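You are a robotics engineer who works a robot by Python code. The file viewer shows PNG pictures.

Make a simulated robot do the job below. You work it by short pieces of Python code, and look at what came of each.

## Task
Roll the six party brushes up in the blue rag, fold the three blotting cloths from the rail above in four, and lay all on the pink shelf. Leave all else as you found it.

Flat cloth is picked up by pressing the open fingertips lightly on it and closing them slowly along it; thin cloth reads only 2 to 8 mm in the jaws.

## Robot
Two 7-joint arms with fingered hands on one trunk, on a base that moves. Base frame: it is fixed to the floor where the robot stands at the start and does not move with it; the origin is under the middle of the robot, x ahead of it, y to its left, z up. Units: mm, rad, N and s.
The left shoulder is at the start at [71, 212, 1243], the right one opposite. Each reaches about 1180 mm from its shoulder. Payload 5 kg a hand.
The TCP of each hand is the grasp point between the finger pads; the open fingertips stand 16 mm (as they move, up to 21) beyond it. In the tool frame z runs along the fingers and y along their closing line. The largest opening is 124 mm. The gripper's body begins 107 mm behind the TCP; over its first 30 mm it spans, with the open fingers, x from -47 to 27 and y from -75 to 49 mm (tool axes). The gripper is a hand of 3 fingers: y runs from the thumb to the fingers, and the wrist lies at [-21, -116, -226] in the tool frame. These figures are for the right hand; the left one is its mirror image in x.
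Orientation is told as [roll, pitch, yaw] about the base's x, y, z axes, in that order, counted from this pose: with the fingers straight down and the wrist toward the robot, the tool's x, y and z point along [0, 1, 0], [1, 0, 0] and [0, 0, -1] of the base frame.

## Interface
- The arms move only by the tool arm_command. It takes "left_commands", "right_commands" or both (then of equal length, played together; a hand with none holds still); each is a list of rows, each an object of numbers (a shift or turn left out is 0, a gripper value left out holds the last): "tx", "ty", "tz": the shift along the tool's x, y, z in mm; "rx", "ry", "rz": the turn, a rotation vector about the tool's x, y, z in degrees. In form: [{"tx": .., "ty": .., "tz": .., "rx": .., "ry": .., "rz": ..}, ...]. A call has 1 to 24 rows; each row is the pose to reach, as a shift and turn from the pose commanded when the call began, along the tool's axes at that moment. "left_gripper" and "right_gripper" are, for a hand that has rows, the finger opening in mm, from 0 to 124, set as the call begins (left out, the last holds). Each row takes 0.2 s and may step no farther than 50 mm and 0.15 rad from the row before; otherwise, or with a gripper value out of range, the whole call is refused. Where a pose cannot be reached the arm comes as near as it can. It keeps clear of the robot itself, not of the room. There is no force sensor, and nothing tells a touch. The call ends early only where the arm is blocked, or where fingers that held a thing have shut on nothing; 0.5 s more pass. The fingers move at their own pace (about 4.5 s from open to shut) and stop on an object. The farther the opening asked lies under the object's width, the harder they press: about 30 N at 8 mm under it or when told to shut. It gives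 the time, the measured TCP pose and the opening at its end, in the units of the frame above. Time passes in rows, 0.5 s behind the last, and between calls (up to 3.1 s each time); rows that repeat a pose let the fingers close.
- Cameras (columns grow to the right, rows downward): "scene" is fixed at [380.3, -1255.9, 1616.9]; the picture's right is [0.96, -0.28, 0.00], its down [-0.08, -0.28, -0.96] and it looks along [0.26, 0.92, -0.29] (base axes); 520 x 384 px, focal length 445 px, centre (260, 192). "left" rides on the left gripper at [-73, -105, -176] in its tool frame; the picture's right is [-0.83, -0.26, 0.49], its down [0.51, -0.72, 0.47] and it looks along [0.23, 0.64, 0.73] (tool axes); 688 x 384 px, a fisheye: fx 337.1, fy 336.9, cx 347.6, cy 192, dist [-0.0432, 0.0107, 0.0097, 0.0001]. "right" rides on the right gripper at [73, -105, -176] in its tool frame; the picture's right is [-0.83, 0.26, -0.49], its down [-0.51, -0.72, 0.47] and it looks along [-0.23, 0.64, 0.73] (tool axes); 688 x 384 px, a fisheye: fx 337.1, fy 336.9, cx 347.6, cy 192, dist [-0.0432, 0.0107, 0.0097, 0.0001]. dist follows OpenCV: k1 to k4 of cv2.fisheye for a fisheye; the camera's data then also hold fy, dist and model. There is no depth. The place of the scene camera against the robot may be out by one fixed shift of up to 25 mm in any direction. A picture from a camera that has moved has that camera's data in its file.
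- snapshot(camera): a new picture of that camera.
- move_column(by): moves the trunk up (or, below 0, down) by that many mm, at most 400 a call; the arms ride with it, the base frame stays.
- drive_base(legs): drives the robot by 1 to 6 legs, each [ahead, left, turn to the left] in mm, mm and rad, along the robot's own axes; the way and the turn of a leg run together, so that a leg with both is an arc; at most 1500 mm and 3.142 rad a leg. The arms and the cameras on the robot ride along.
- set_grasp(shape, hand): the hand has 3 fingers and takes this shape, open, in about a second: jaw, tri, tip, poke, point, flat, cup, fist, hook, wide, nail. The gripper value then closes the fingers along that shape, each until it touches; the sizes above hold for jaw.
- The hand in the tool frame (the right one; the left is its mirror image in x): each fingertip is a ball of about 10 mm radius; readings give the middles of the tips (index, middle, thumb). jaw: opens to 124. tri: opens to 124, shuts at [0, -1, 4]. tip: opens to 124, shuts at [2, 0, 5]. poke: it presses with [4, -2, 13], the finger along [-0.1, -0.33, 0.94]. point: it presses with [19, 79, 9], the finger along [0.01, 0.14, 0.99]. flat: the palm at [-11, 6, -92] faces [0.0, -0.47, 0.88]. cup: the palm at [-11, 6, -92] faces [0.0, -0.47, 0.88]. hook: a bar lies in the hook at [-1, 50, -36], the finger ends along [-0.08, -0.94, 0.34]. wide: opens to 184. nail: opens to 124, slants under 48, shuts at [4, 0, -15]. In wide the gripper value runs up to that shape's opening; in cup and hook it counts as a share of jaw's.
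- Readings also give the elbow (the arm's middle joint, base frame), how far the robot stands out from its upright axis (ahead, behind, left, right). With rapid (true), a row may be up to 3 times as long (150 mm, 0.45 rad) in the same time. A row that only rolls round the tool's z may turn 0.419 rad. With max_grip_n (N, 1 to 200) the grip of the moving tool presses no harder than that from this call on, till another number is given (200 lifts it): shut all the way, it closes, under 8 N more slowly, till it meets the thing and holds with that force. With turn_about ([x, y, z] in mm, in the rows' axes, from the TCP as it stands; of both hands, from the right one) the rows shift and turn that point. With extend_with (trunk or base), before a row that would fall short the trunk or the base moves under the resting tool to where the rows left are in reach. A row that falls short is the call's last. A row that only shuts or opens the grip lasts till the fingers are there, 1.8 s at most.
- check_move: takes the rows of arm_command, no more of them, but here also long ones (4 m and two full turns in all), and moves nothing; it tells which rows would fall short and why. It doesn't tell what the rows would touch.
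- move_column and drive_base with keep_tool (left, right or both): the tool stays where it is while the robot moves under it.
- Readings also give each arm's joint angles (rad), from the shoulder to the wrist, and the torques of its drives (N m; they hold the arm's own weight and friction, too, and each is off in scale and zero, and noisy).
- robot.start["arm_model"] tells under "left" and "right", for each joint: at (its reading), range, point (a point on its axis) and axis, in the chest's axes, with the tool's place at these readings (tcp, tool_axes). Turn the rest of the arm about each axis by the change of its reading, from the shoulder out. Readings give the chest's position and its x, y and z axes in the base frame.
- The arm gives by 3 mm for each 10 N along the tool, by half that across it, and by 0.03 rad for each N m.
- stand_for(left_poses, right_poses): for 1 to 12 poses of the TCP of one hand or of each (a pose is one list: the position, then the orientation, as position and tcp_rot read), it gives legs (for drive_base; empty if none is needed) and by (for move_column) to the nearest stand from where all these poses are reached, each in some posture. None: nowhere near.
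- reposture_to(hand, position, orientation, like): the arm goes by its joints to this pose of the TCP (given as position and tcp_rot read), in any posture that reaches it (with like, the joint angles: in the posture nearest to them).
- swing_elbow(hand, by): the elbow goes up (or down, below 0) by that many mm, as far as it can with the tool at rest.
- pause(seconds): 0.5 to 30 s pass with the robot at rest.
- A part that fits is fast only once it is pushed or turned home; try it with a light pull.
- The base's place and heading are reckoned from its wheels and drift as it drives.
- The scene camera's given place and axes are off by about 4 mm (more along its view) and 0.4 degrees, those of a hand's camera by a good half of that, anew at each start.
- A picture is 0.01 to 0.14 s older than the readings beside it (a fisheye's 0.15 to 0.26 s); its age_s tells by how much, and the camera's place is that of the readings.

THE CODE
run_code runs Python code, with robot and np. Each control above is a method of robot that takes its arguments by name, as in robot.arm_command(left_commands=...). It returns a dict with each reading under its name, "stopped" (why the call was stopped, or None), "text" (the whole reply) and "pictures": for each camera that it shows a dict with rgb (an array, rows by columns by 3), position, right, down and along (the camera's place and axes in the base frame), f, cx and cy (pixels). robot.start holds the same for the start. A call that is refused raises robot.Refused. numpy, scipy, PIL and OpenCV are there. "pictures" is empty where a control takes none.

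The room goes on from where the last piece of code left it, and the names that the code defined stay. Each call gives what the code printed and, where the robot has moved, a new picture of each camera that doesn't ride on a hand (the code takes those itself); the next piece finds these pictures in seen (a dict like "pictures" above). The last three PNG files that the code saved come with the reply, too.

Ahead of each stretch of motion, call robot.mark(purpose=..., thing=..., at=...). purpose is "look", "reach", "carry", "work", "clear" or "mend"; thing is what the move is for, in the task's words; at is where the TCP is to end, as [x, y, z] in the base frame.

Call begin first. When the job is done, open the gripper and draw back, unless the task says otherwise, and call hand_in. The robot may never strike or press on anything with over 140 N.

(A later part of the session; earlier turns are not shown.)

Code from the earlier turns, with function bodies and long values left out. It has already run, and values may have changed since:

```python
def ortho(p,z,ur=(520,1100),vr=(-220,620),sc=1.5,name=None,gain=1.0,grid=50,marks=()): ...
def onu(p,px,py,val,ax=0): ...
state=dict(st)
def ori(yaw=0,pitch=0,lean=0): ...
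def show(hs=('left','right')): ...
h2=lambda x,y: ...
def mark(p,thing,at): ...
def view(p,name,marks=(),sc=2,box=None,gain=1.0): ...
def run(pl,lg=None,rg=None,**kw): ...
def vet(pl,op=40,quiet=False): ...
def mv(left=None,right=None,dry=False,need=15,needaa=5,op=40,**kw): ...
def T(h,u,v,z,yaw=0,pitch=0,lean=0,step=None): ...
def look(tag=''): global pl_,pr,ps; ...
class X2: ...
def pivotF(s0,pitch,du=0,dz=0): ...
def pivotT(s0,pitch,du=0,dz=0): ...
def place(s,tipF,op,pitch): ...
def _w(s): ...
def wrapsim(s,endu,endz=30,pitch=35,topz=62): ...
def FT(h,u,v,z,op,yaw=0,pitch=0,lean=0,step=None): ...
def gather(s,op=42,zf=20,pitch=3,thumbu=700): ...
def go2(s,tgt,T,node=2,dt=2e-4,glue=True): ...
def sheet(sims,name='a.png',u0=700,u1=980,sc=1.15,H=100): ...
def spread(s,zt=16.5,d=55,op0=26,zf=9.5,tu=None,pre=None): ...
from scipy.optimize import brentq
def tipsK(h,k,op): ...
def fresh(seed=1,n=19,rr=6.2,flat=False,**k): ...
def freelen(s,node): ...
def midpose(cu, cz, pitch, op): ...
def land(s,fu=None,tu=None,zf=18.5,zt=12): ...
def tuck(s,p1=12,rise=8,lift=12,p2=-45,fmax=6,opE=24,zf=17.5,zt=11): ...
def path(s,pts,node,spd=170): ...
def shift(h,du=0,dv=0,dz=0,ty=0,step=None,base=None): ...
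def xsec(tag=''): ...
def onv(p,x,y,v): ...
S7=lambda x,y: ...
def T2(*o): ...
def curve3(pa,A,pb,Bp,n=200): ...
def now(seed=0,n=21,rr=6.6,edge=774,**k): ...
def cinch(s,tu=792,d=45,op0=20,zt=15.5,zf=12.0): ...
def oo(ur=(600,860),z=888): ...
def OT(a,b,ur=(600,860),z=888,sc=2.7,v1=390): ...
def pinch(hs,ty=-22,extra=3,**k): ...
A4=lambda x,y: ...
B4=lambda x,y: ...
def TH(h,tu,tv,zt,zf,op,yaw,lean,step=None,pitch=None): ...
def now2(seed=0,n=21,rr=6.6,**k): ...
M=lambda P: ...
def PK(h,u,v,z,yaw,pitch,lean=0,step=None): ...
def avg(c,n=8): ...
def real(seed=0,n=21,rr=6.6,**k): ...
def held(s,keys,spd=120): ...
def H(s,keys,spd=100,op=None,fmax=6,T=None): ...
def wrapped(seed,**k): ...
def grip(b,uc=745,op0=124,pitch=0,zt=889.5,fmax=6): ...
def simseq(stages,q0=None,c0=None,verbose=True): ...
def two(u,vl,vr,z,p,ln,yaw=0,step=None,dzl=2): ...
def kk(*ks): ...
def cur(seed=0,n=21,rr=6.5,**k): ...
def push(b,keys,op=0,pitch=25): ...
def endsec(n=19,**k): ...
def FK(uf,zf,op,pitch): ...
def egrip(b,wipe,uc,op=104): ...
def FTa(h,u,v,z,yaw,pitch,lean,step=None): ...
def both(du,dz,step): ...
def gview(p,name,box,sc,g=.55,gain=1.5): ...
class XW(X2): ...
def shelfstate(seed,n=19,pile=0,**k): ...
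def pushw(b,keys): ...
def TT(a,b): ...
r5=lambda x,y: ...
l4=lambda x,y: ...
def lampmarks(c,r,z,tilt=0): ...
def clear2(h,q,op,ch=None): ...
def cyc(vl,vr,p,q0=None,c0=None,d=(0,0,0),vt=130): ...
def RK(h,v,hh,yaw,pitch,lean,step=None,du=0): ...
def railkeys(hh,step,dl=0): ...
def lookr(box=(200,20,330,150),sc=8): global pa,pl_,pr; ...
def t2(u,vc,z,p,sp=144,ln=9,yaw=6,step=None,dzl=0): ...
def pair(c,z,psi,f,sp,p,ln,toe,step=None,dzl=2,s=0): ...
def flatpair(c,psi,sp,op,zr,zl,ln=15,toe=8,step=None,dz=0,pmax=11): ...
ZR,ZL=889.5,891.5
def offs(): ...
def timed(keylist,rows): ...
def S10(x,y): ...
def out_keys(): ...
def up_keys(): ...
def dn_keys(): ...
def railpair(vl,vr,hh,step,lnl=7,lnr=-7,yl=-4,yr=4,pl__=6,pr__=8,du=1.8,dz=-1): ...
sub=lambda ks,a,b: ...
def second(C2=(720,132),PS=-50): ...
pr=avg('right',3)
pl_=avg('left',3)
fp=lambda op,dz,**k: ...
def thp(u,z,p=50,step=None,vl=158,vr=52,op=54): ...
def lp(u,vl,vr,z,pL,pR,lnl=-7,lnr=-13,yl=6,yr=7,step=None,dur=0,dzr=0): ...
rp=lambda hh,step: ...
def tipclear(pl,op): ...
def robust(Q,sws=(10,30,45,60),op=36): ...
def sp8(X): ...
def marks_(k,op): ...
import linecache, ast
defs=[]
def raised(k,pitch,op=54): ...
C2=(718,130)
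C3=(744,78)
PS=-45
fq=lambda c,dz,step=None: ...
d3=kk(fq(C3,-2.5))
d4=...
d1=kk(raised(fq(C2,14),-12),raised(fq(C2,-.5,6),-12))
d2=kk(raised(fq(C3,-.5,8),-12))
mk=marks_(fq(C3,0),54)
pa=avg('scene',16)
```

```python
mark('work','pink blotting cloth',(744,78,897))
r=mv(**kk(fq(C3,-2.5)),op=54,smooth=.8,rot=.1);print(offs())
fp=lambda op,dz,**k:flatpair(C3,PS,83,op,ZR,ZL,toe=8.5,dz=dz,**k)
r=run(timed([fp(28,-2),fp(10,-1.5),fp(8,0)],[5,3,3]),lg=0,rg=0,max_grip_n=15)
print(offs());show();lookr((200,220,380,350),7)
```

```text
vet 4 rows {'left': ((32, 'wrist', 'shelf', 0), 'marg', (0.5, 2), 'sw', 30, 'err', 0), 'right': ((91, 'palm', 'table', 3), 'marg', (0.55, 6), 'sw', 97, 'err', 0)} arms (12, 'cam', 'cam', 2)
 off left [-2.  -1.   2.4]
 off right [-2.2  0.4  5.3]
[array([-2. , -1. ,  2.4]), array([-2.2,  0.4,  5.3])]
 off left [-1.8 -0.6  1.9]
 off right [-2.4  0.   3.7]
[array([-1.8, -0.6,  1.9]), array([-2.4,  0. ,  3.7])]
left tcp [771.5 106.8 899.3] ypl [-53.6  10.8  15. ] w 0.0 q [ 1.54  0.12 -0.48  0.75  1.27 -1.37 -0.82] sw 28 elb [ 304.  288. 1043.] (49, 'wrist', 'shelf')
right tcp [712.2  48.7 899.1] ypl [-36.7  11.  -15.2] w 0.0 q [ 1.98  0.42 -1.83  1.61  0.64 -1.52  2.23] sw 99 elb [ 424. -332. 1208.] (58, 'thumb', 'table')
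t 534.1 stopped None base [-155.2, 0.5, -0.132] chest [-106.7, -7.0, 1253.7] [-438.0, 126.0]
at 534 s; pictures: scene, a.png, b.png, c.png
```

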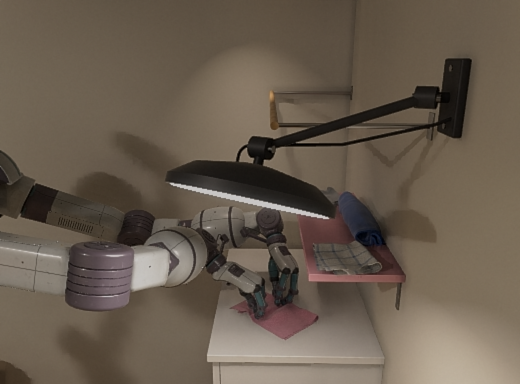

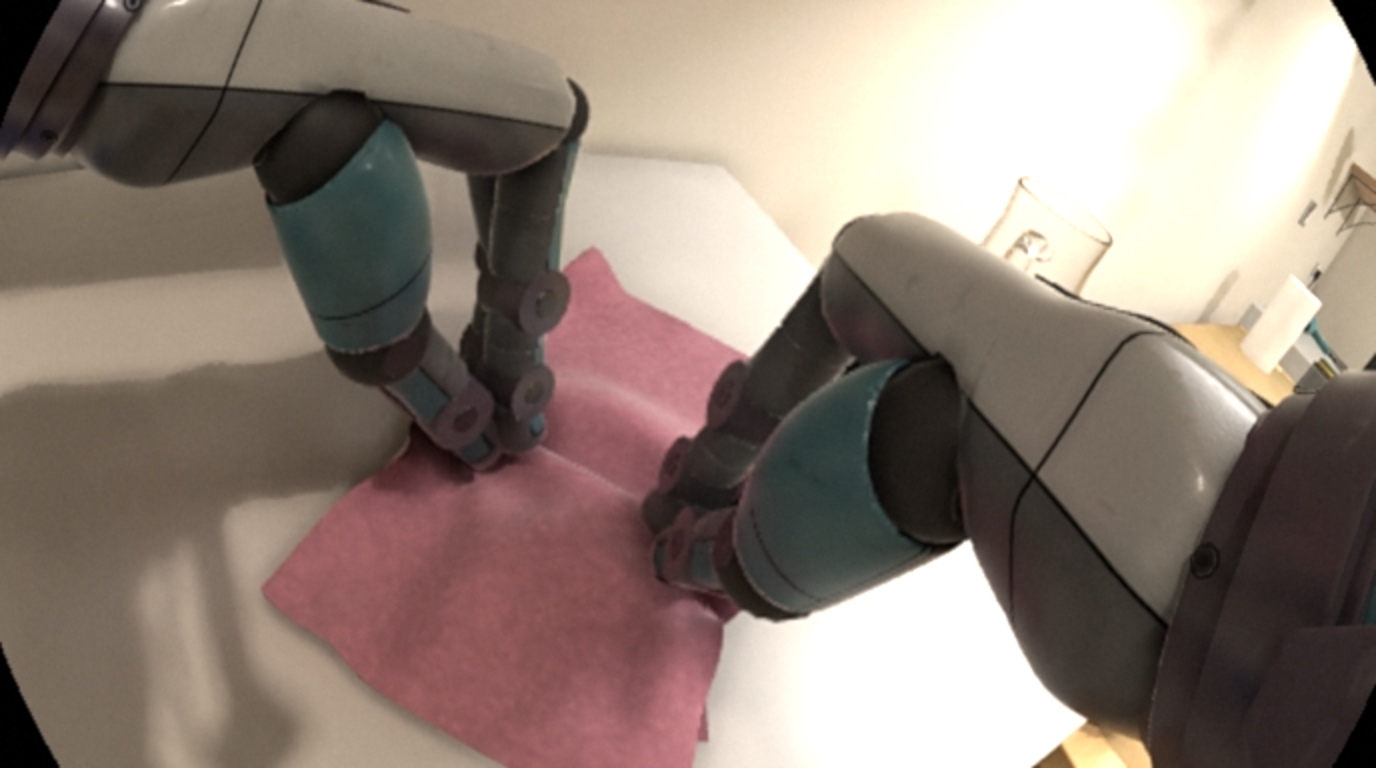

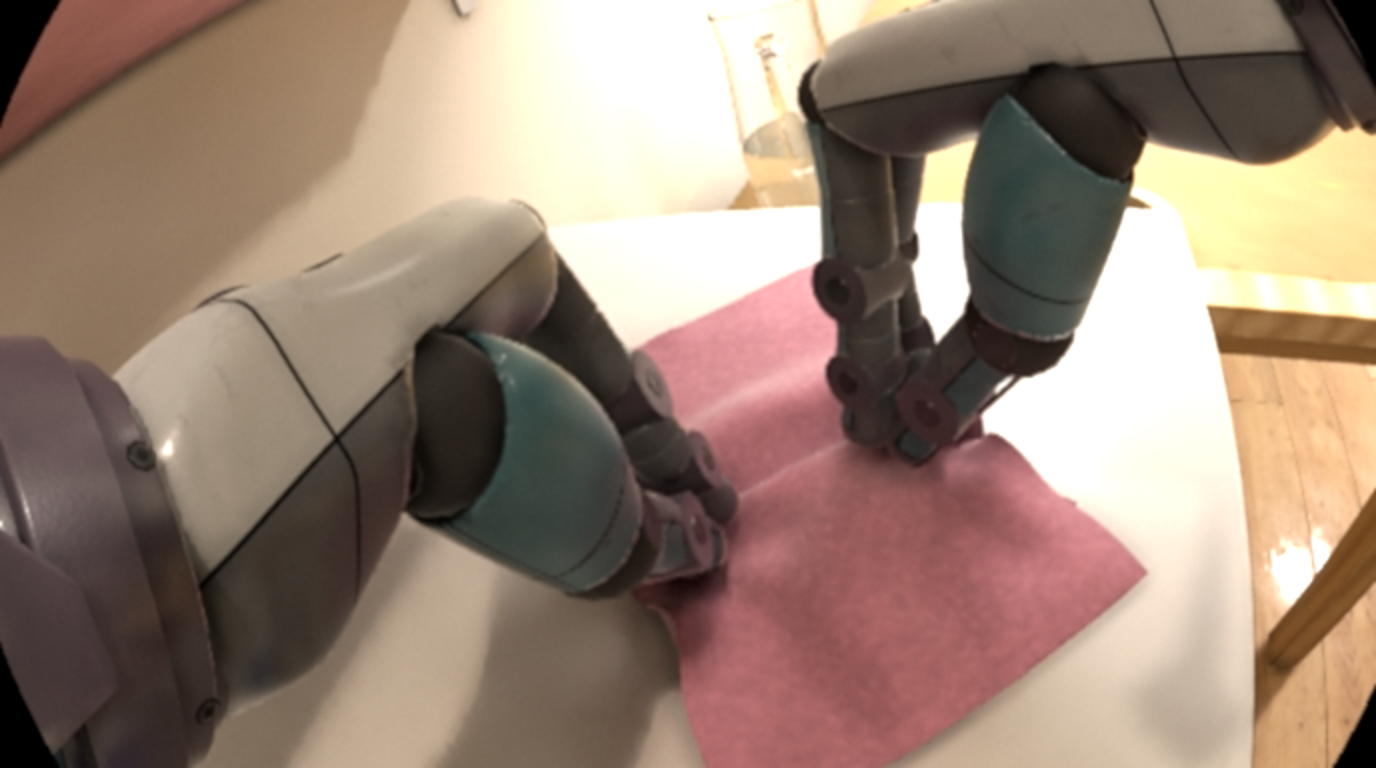

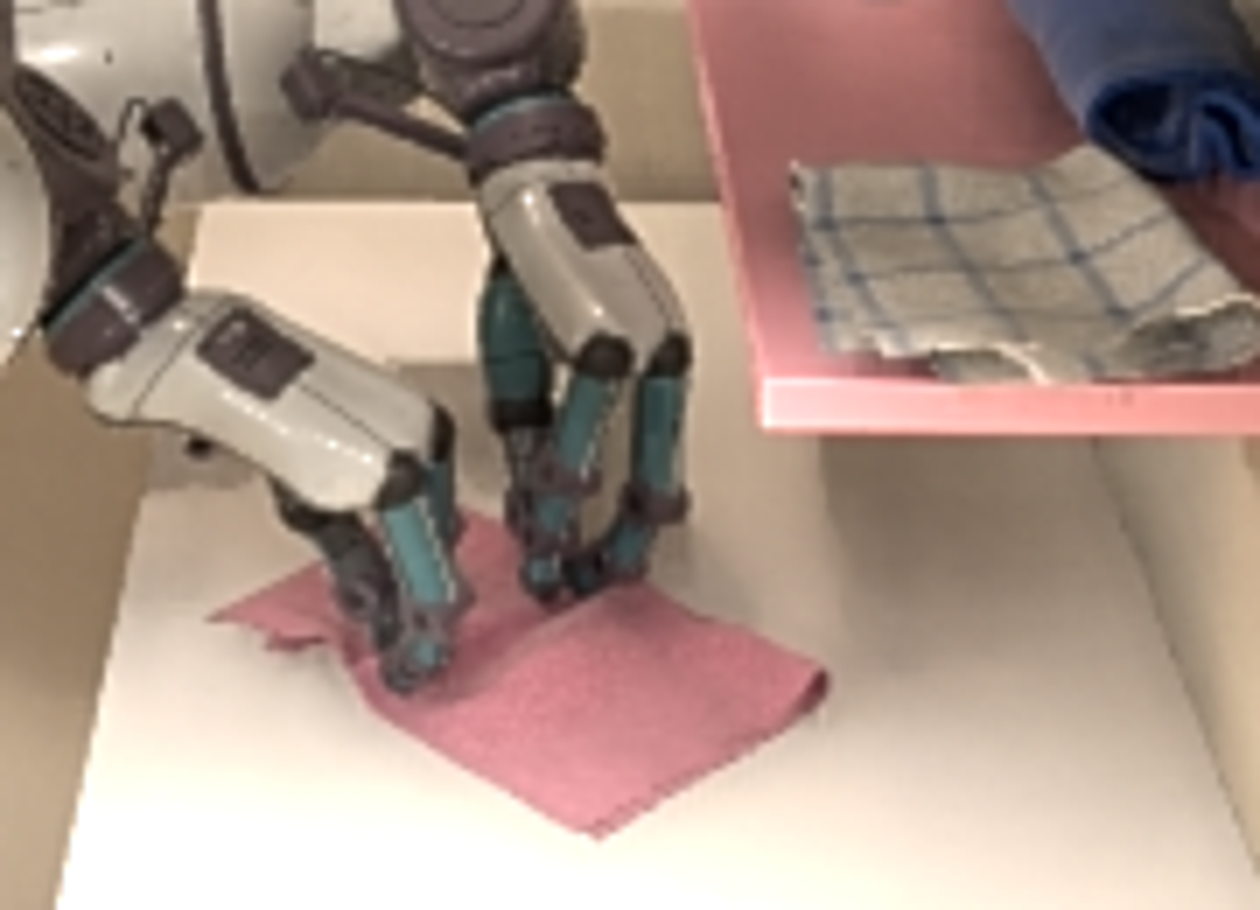

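```python
view(pr,'a.png',sc=6,box=(170,130,400,340),gain=1.6);view(pl_,'b.png',sc=6,box=(300,130,540,330),gain=1.5)
pa=avg('scene',16);view(pa,'c.png',sc=14,box=(222,283,324,345),gain=2.0)
```

```text
at 534 s; pictures: a.png, b.png, c.png
```

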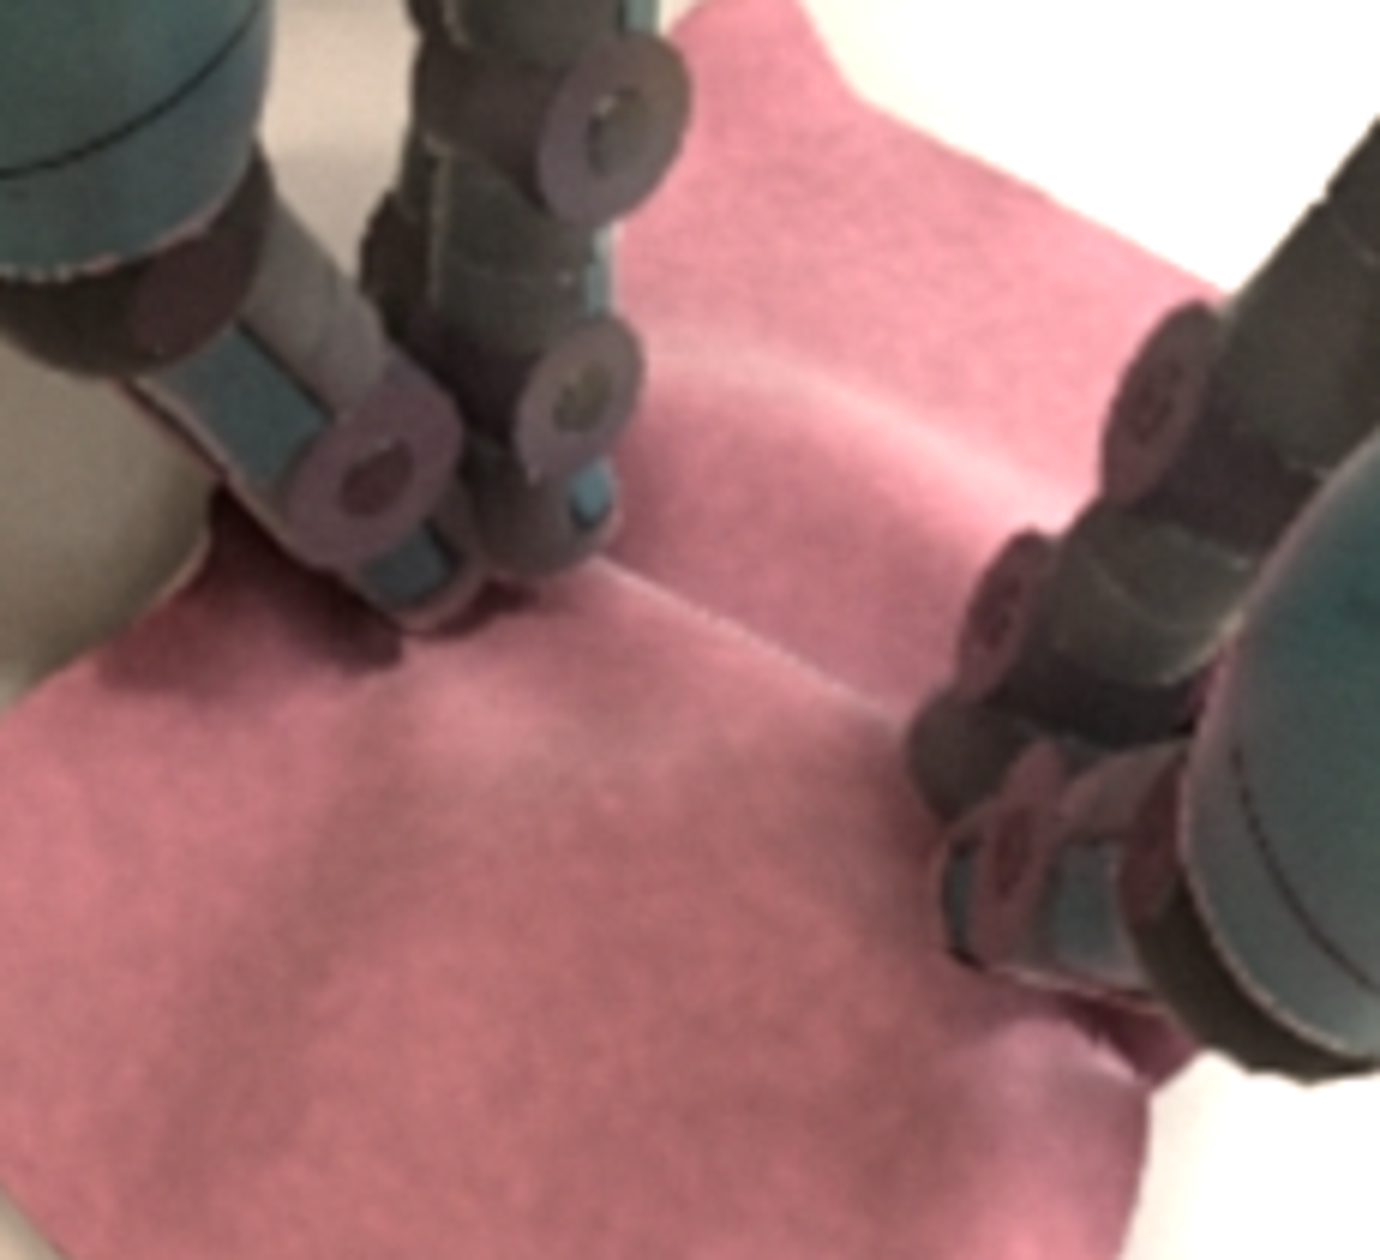

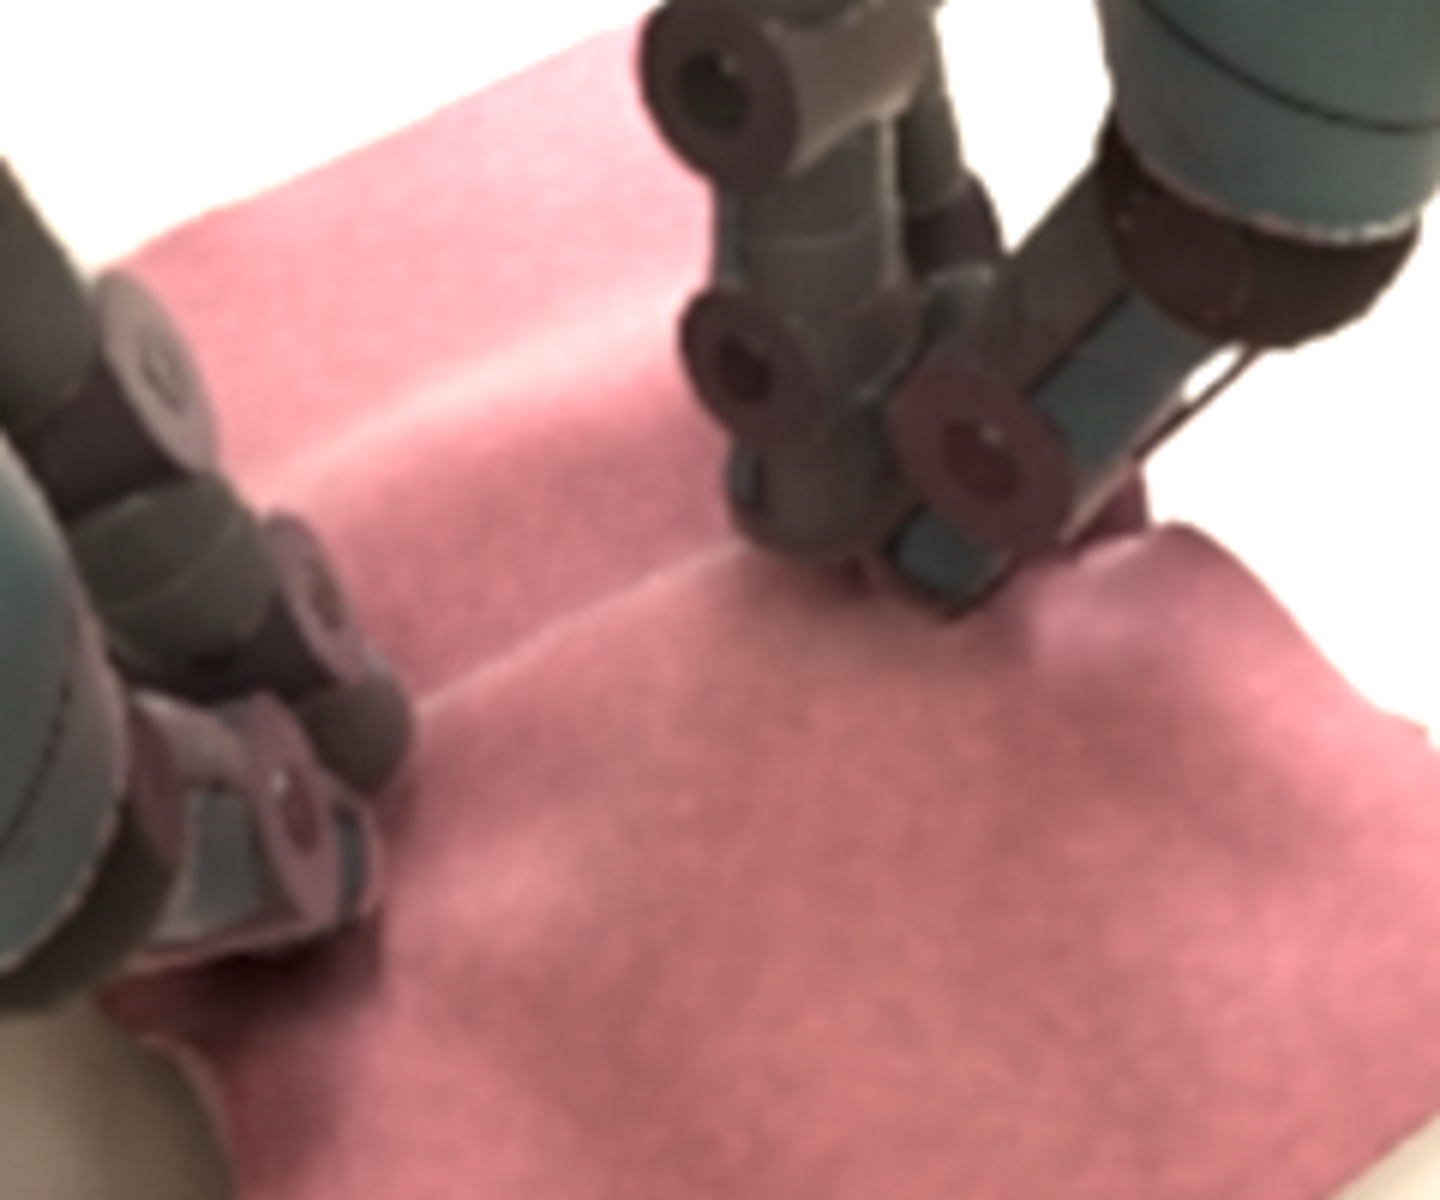

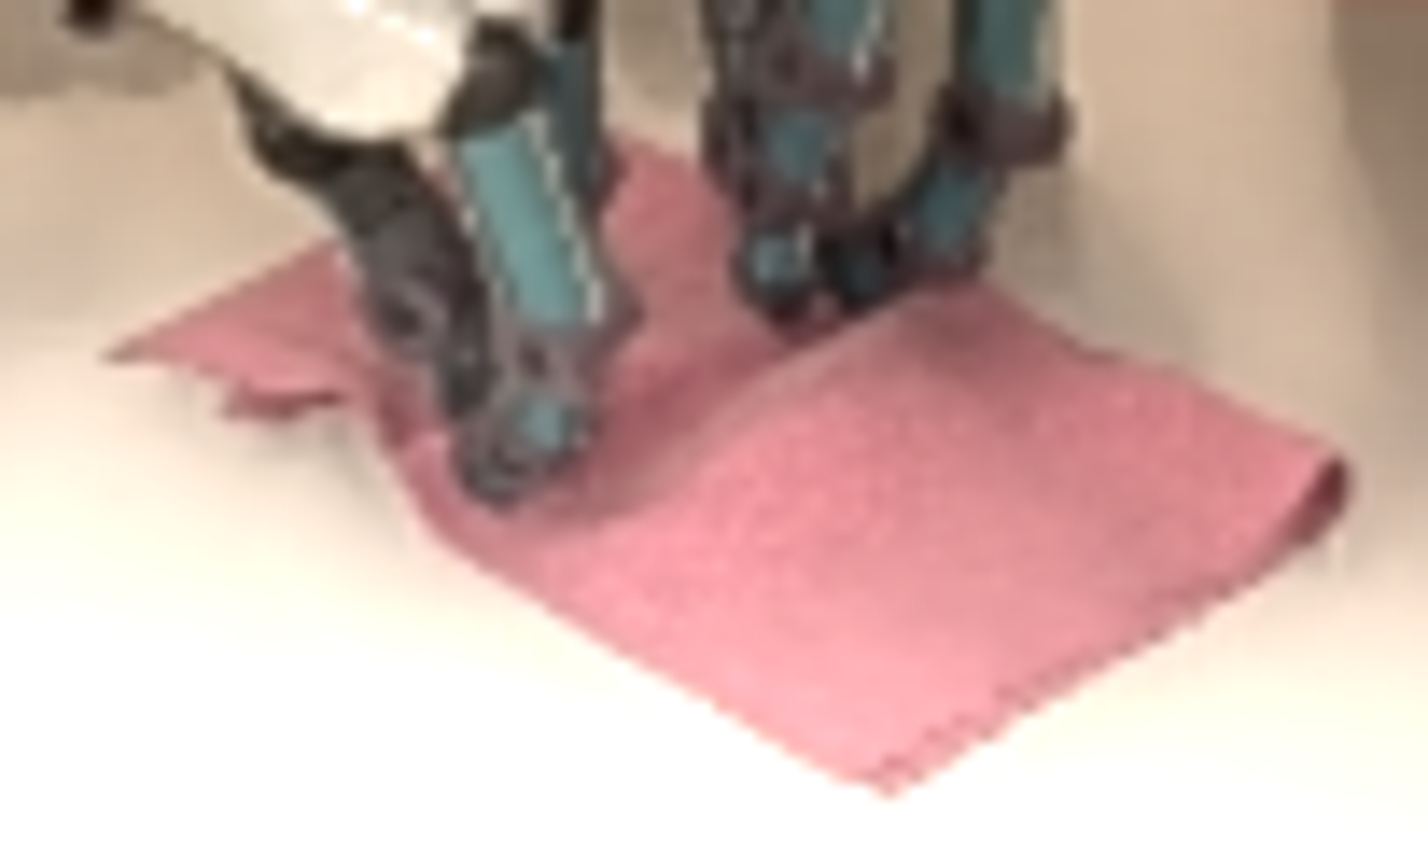

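```python
def sc_(x,y,b=(222,283),s=14): return (b[0]+x/s-.5,b[1]+y/s-.5)
A=lambda X:(round((X[0]-X[1])*.7071),round((X[0]+X[1])*.7071))
pts={'topleft':T2((pa,*sc_(103,357)),(pl_,*h2(1146,573)))[0],'tooth':T2((pr,*h2(707,741)),(pl_,*h2(1076,501)))[0],'ridge':T2((pa,*sc_(335,392)),(pl_,*h2(995,435)))[0],
 'foldleft':onu(pr,*h2(262,591),885,2),'right':onu(pa,*sc_(890,797),879,2),'foldright':T2((pa,*sc_(1338,455)),(pr,*h2(594,247)))[0],'foldright_b':onu(pa,*sc_(1335,505),879,2)}
for k_,X in pts.items(): print(k_,np.round(X),A(X))
ortho(pl_,880,ur=(560,920),vr=(-100,280),sc=2.6,name='a.png',gain=1.2);
ortho(pr,880,ur=(560,920),vr=(-100,280),sc=2.6,name='b.png',gain=1.3);
ortho(pa,880,ur=(560,920),vr=(-100,280),sc=2.6,name='c.png',gain=1.8);
```

```text
topleft [623.  93. 877.] (375, 506)
tooth [649.  64. 873.] (414, 504)
ridge [677.  55. 893.] (440, 518)
foldleft [719. 187. 885.] (376, 641)
right [785. -62. 879.] (599, 511)
foldright [879.  31. 895.] (600, 643)
foldright_b [880.  38. 879.] (596, 649)
at 534 s; pictures: a.png, b.png, c.png
```

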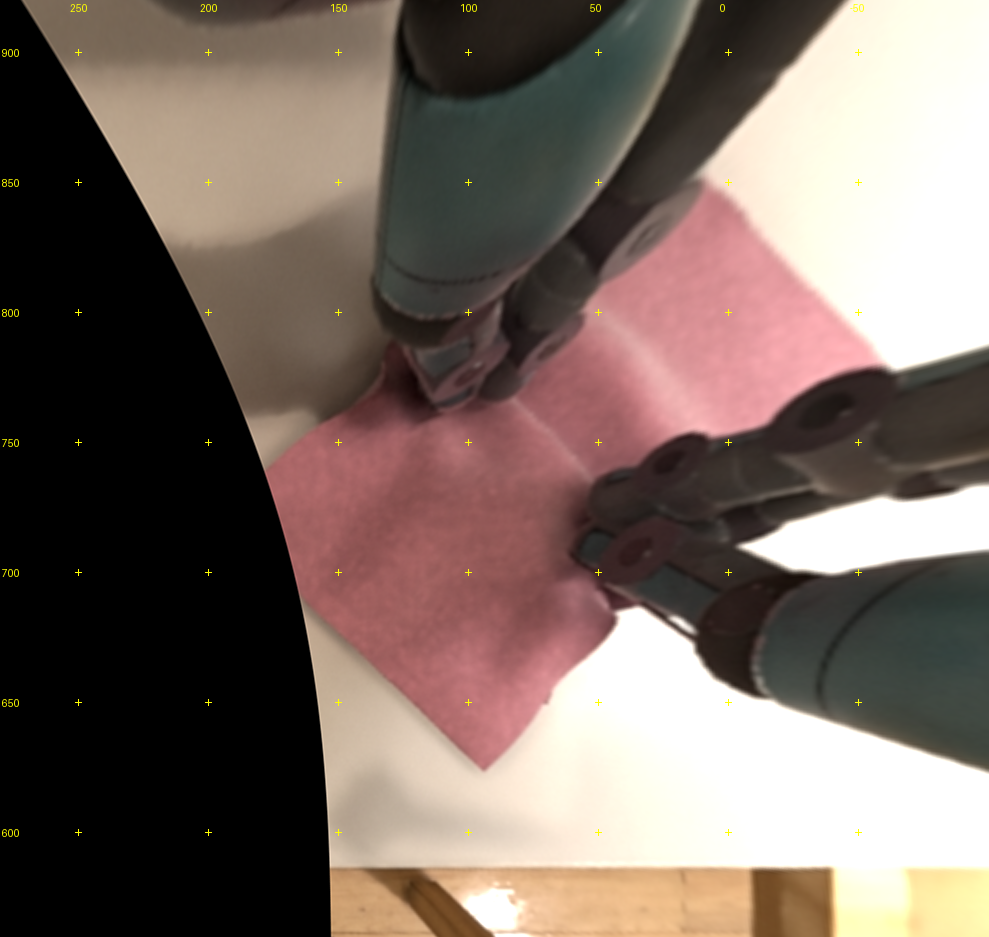

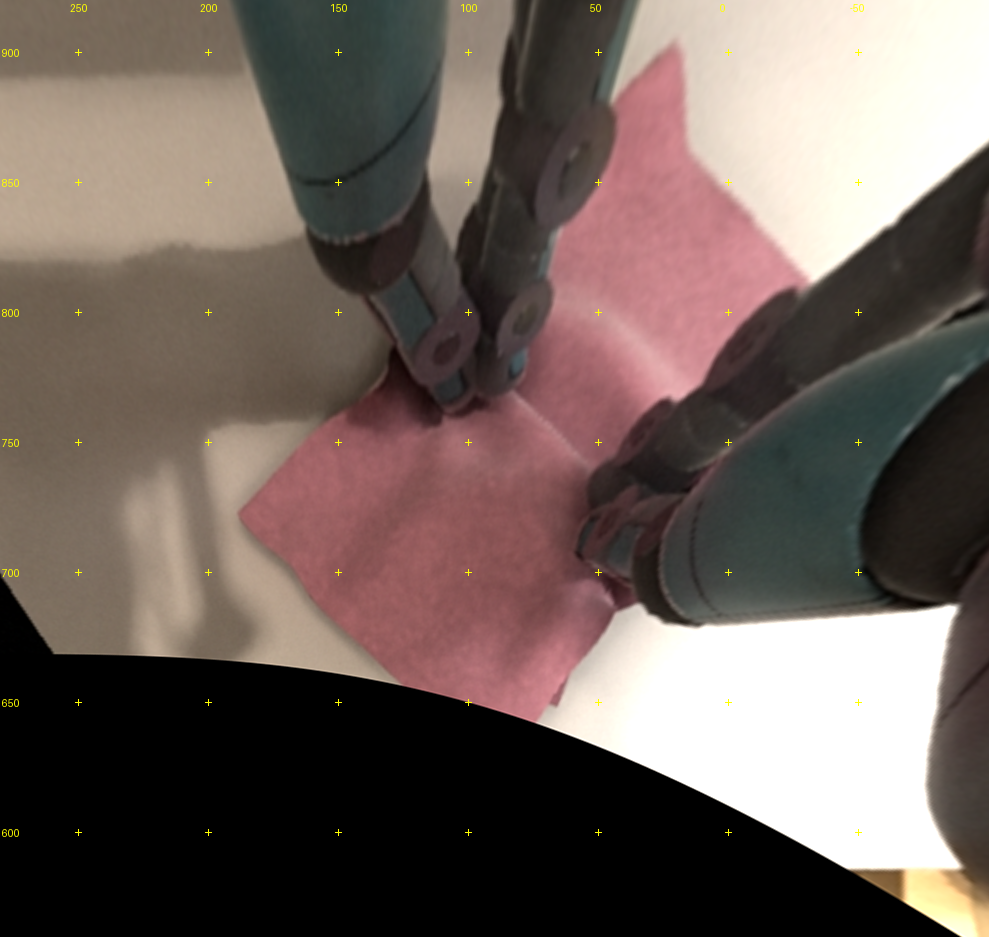

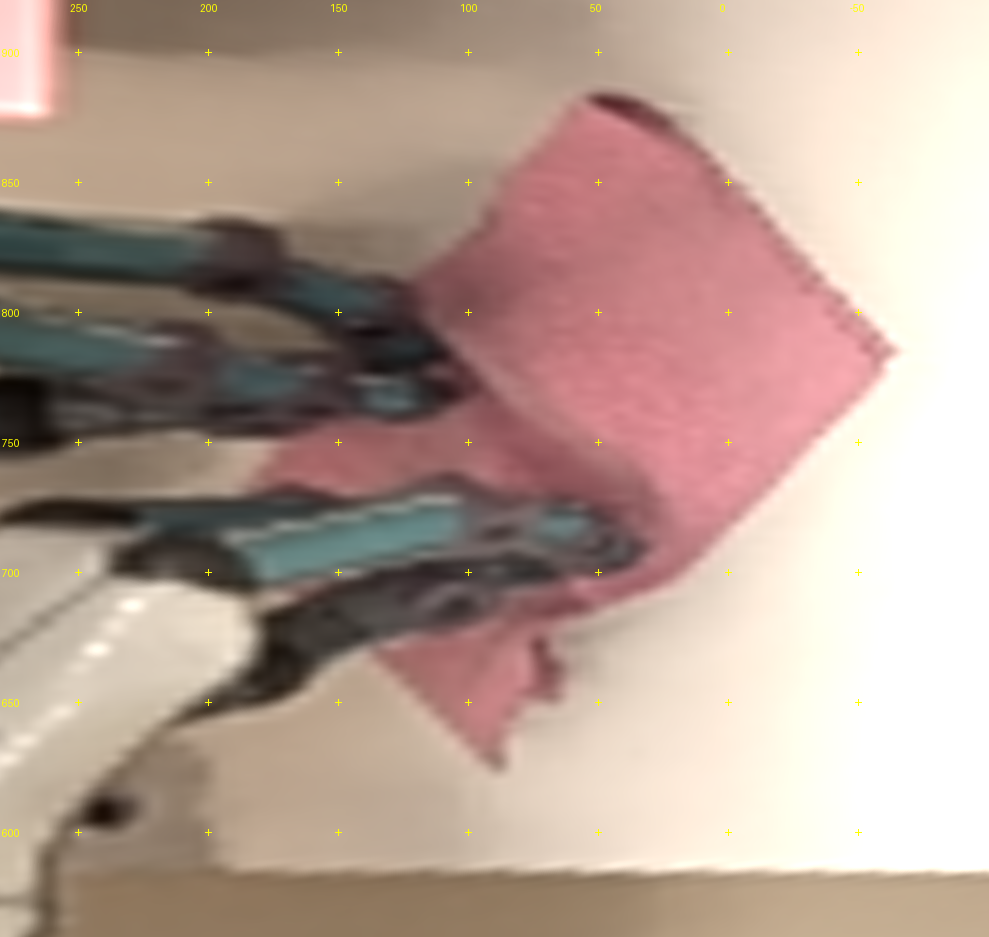

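```python
def fb(c,op,dzl,dzr,bl,br,step=None,sp=83):
    """thumb tips at Z+dz, lower fingertips lower than the thumbs by bl, br"""
    out=[]
    t=np.array([0,-op/2-10.3,3.2]);f=np.array([-16,op/2+9.7,4.7])
    for j,(Z,b) in enumerate(((ZL+dzl,bl),(ZR+dzr,br))):
        p=min(11-2*b,brentq(lambda p:(ori(0,p,-15)@(t-f))[2]-b,-20,40));zt=(ori(0,p,-15)@t)[2]
        out.append(pair(c,Z-zt,PS,0,sp,p,15,8.5,step,dzl=0)[j])
    return tuple(out)
for op in (54,40,28,10): print(op,np.round(marks_(fb(C3,op,-3.5,-1.5,1.5,2.8),op),1)[[1,2,4,5],2])
mark('mend','pink blotting cloth',(744,78,896))
r=run(timed([fb(C3,10,-1,0,0,0),fb(C3,30,-1.5,-.5,0,0),fb(C3,54,-1.5,-.5,0,0),fb(C3,54,-3.5,-1.5,1.5,2.8)],[3,4,5,2]),lg=55,rg=55)
print(offs());show();lookr((200,220,380,350),7)
```

```text
54 [886.5 888.  885.2 888. ]
40 [886.5 888.  885.2 888. ]
28 [886.5 888.  885.2 888. ]
10 [886.5 888.  885.2 888. ]
 off left [-1.5 -0.6  4. ]
 off right [-1.7 -0.2  4.6]
[array([-1.5, -0.6,  4. ]), array([-1.7, -0.2,  4.6])]
left tcp [771.8 106.7 897.1] ypl [-53.6   3.   15.1] w 54.2 q [ 1.6   0.09 -0.54  0.66  1.21 -1.41 -0.78] sw 31 elb [ 320.  273. 1072.] (29, 'wrist', 'shelf')
right tcp [712.9  48.5 897.1] ypl [-36.5   2.3 -15.2] w 53.6 q [ 1.96  0.46 -1.76  1.58  0.76 -1.44  2.16] sw 96 elb [ 420. -348. 1202.] (61, 'thumb', 'table')
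t 537.4 stopped None base [-155.1, 0.5, -0.132] chest [-107.0, -6.9, 1253.8] [-438.0, 126.0]
at 537 s; pictures: scene, a.png, b.png, c.png
```

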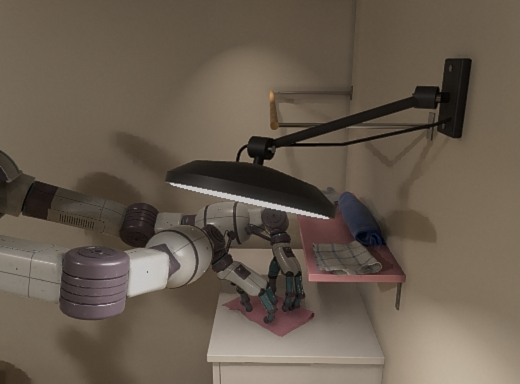

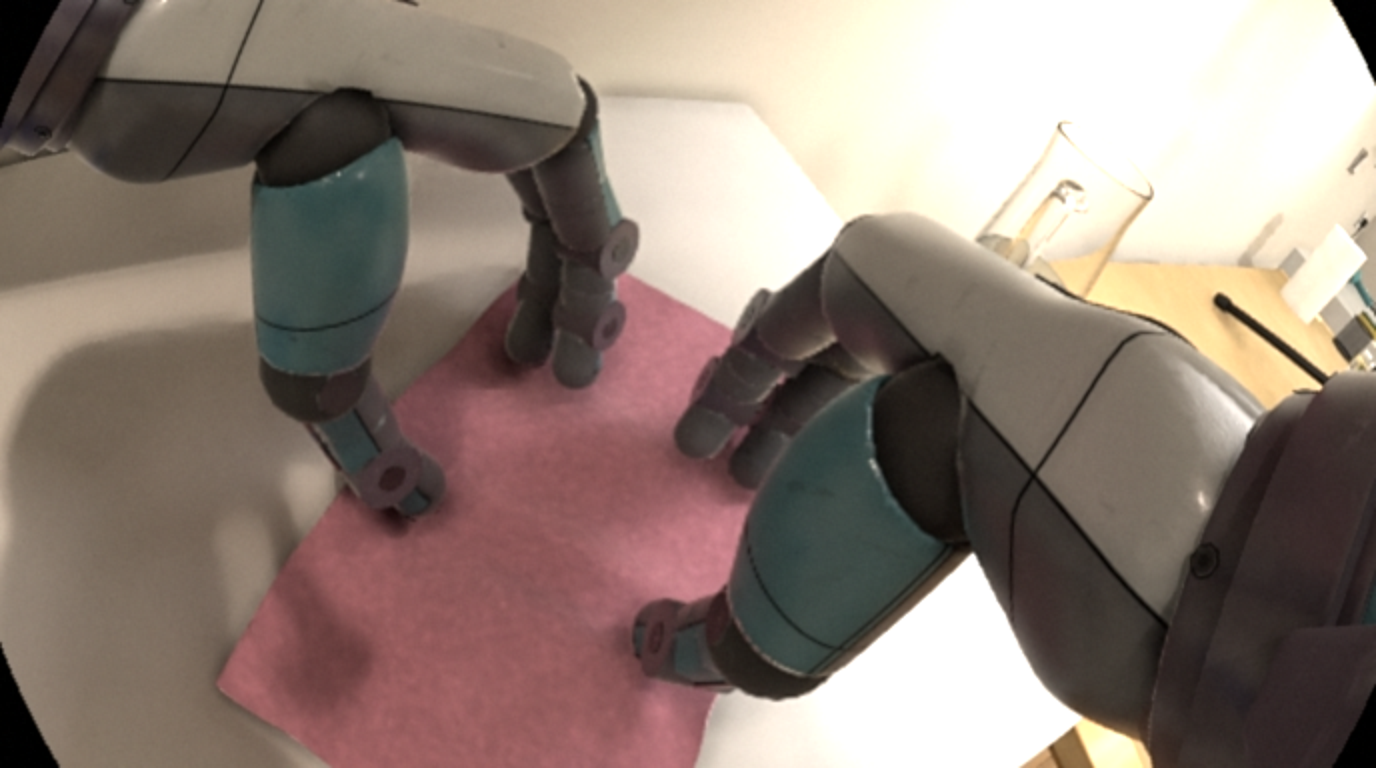

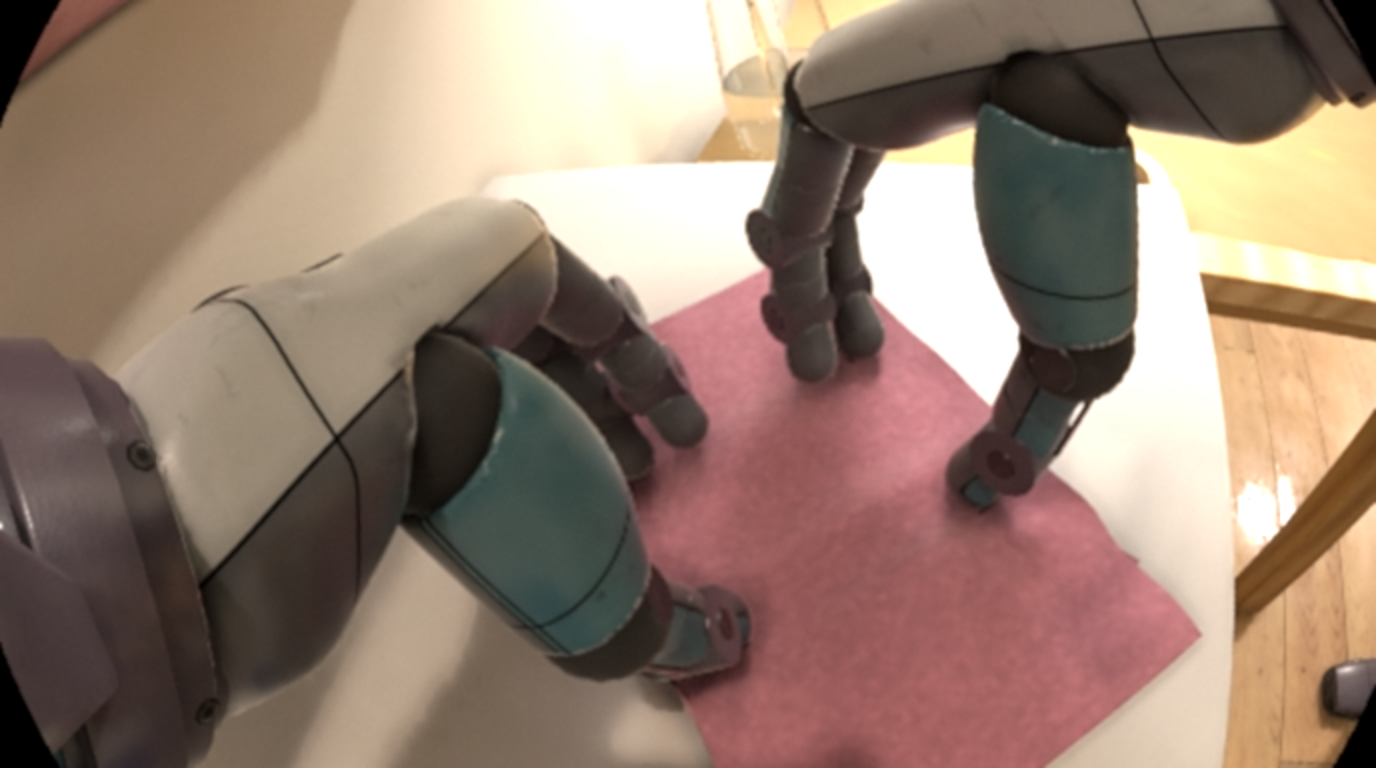

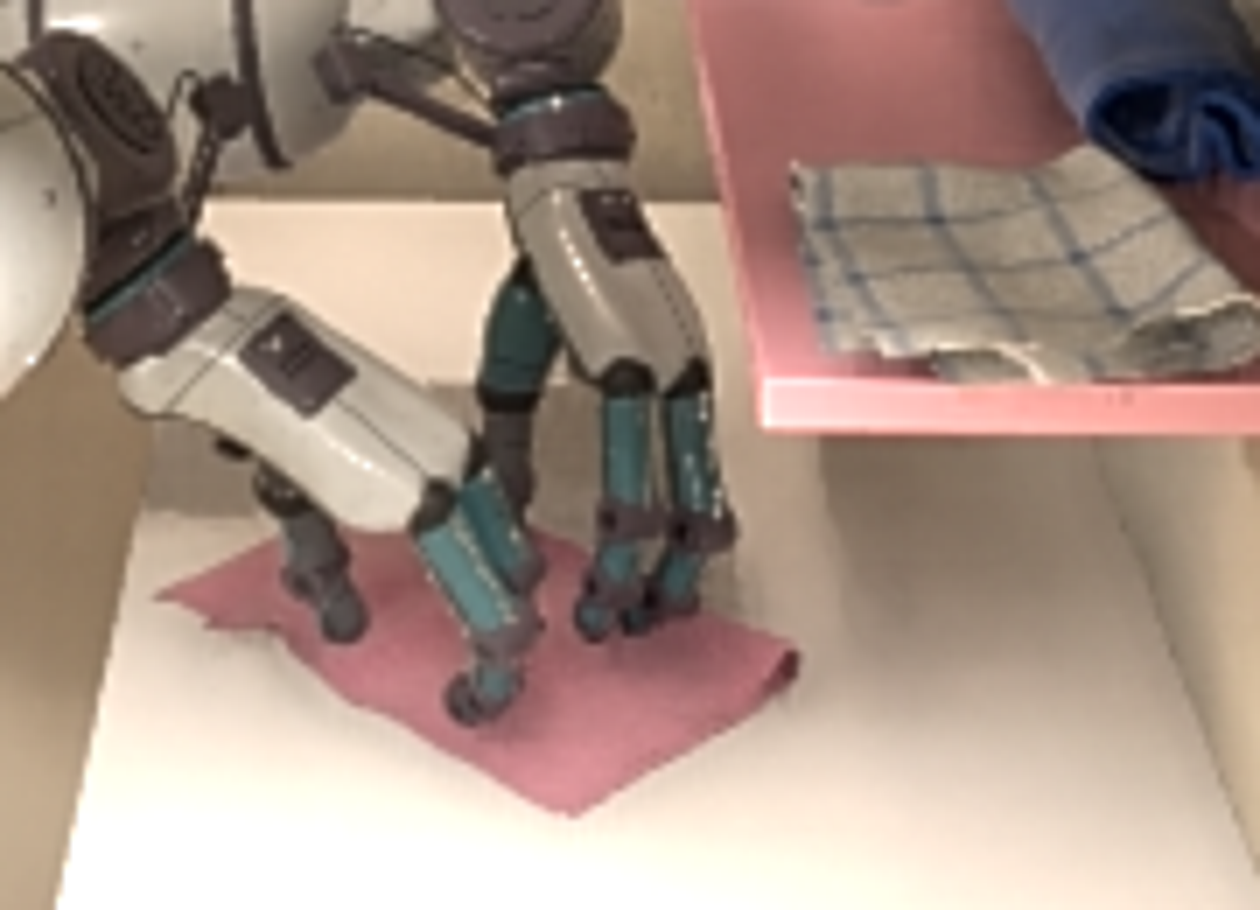

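```python
def ends():
    print('  offs',offs(),[round(float(state[h+'_opening']),1) if h+'_opening' in state else None for h in('left','right')])
B0=(pr,pl_,pa)
mark('work','pink blotting cloth',(744,78,897))
r=run(timed([fb(C3,54,-4,-1,1.2,3.8),fb(C3,38,-4,-1,1.2,3.8)],[1,3]),lg=36,rg=36,max_grip_n=15)
print(offs());show();lookr((200,220,380,350),7)
```

```text
off left [-1.2 -1.3  2.8]
 off right [-1.  -0.   3.5]
[array([-1.2, -1.3,  2.8]), array([-1. , -0. ,  3.5])]
left tcp [772.2 106.  895.6] ypl [-53.7   4.4  14.7] w 32.5 q [ 1.59  0.1  -0.53  0.69  1.22 -1.4  -0.79] sw 30 elb [ 316.  277. 1065.] (33, 'wrist', 'shelf')
right tcp [713.7  48.6 896. ] ypl [-36.4   2.2 -15. ] w 30.6 q [ 1.96  0.46 -1.75  1.58  0.76 -1.44  2.15] sw 96 elb [ 420. -348. 1201.] (60, 'thumb', 'table')
t 538.8 stopped None base [-155.1, 0.5, -0.132] chest [-106.6, -7.2, 1253.6] [-438.0, 126.0]
at 539 s; pictures: scene, a.png, b.png, c.png
```

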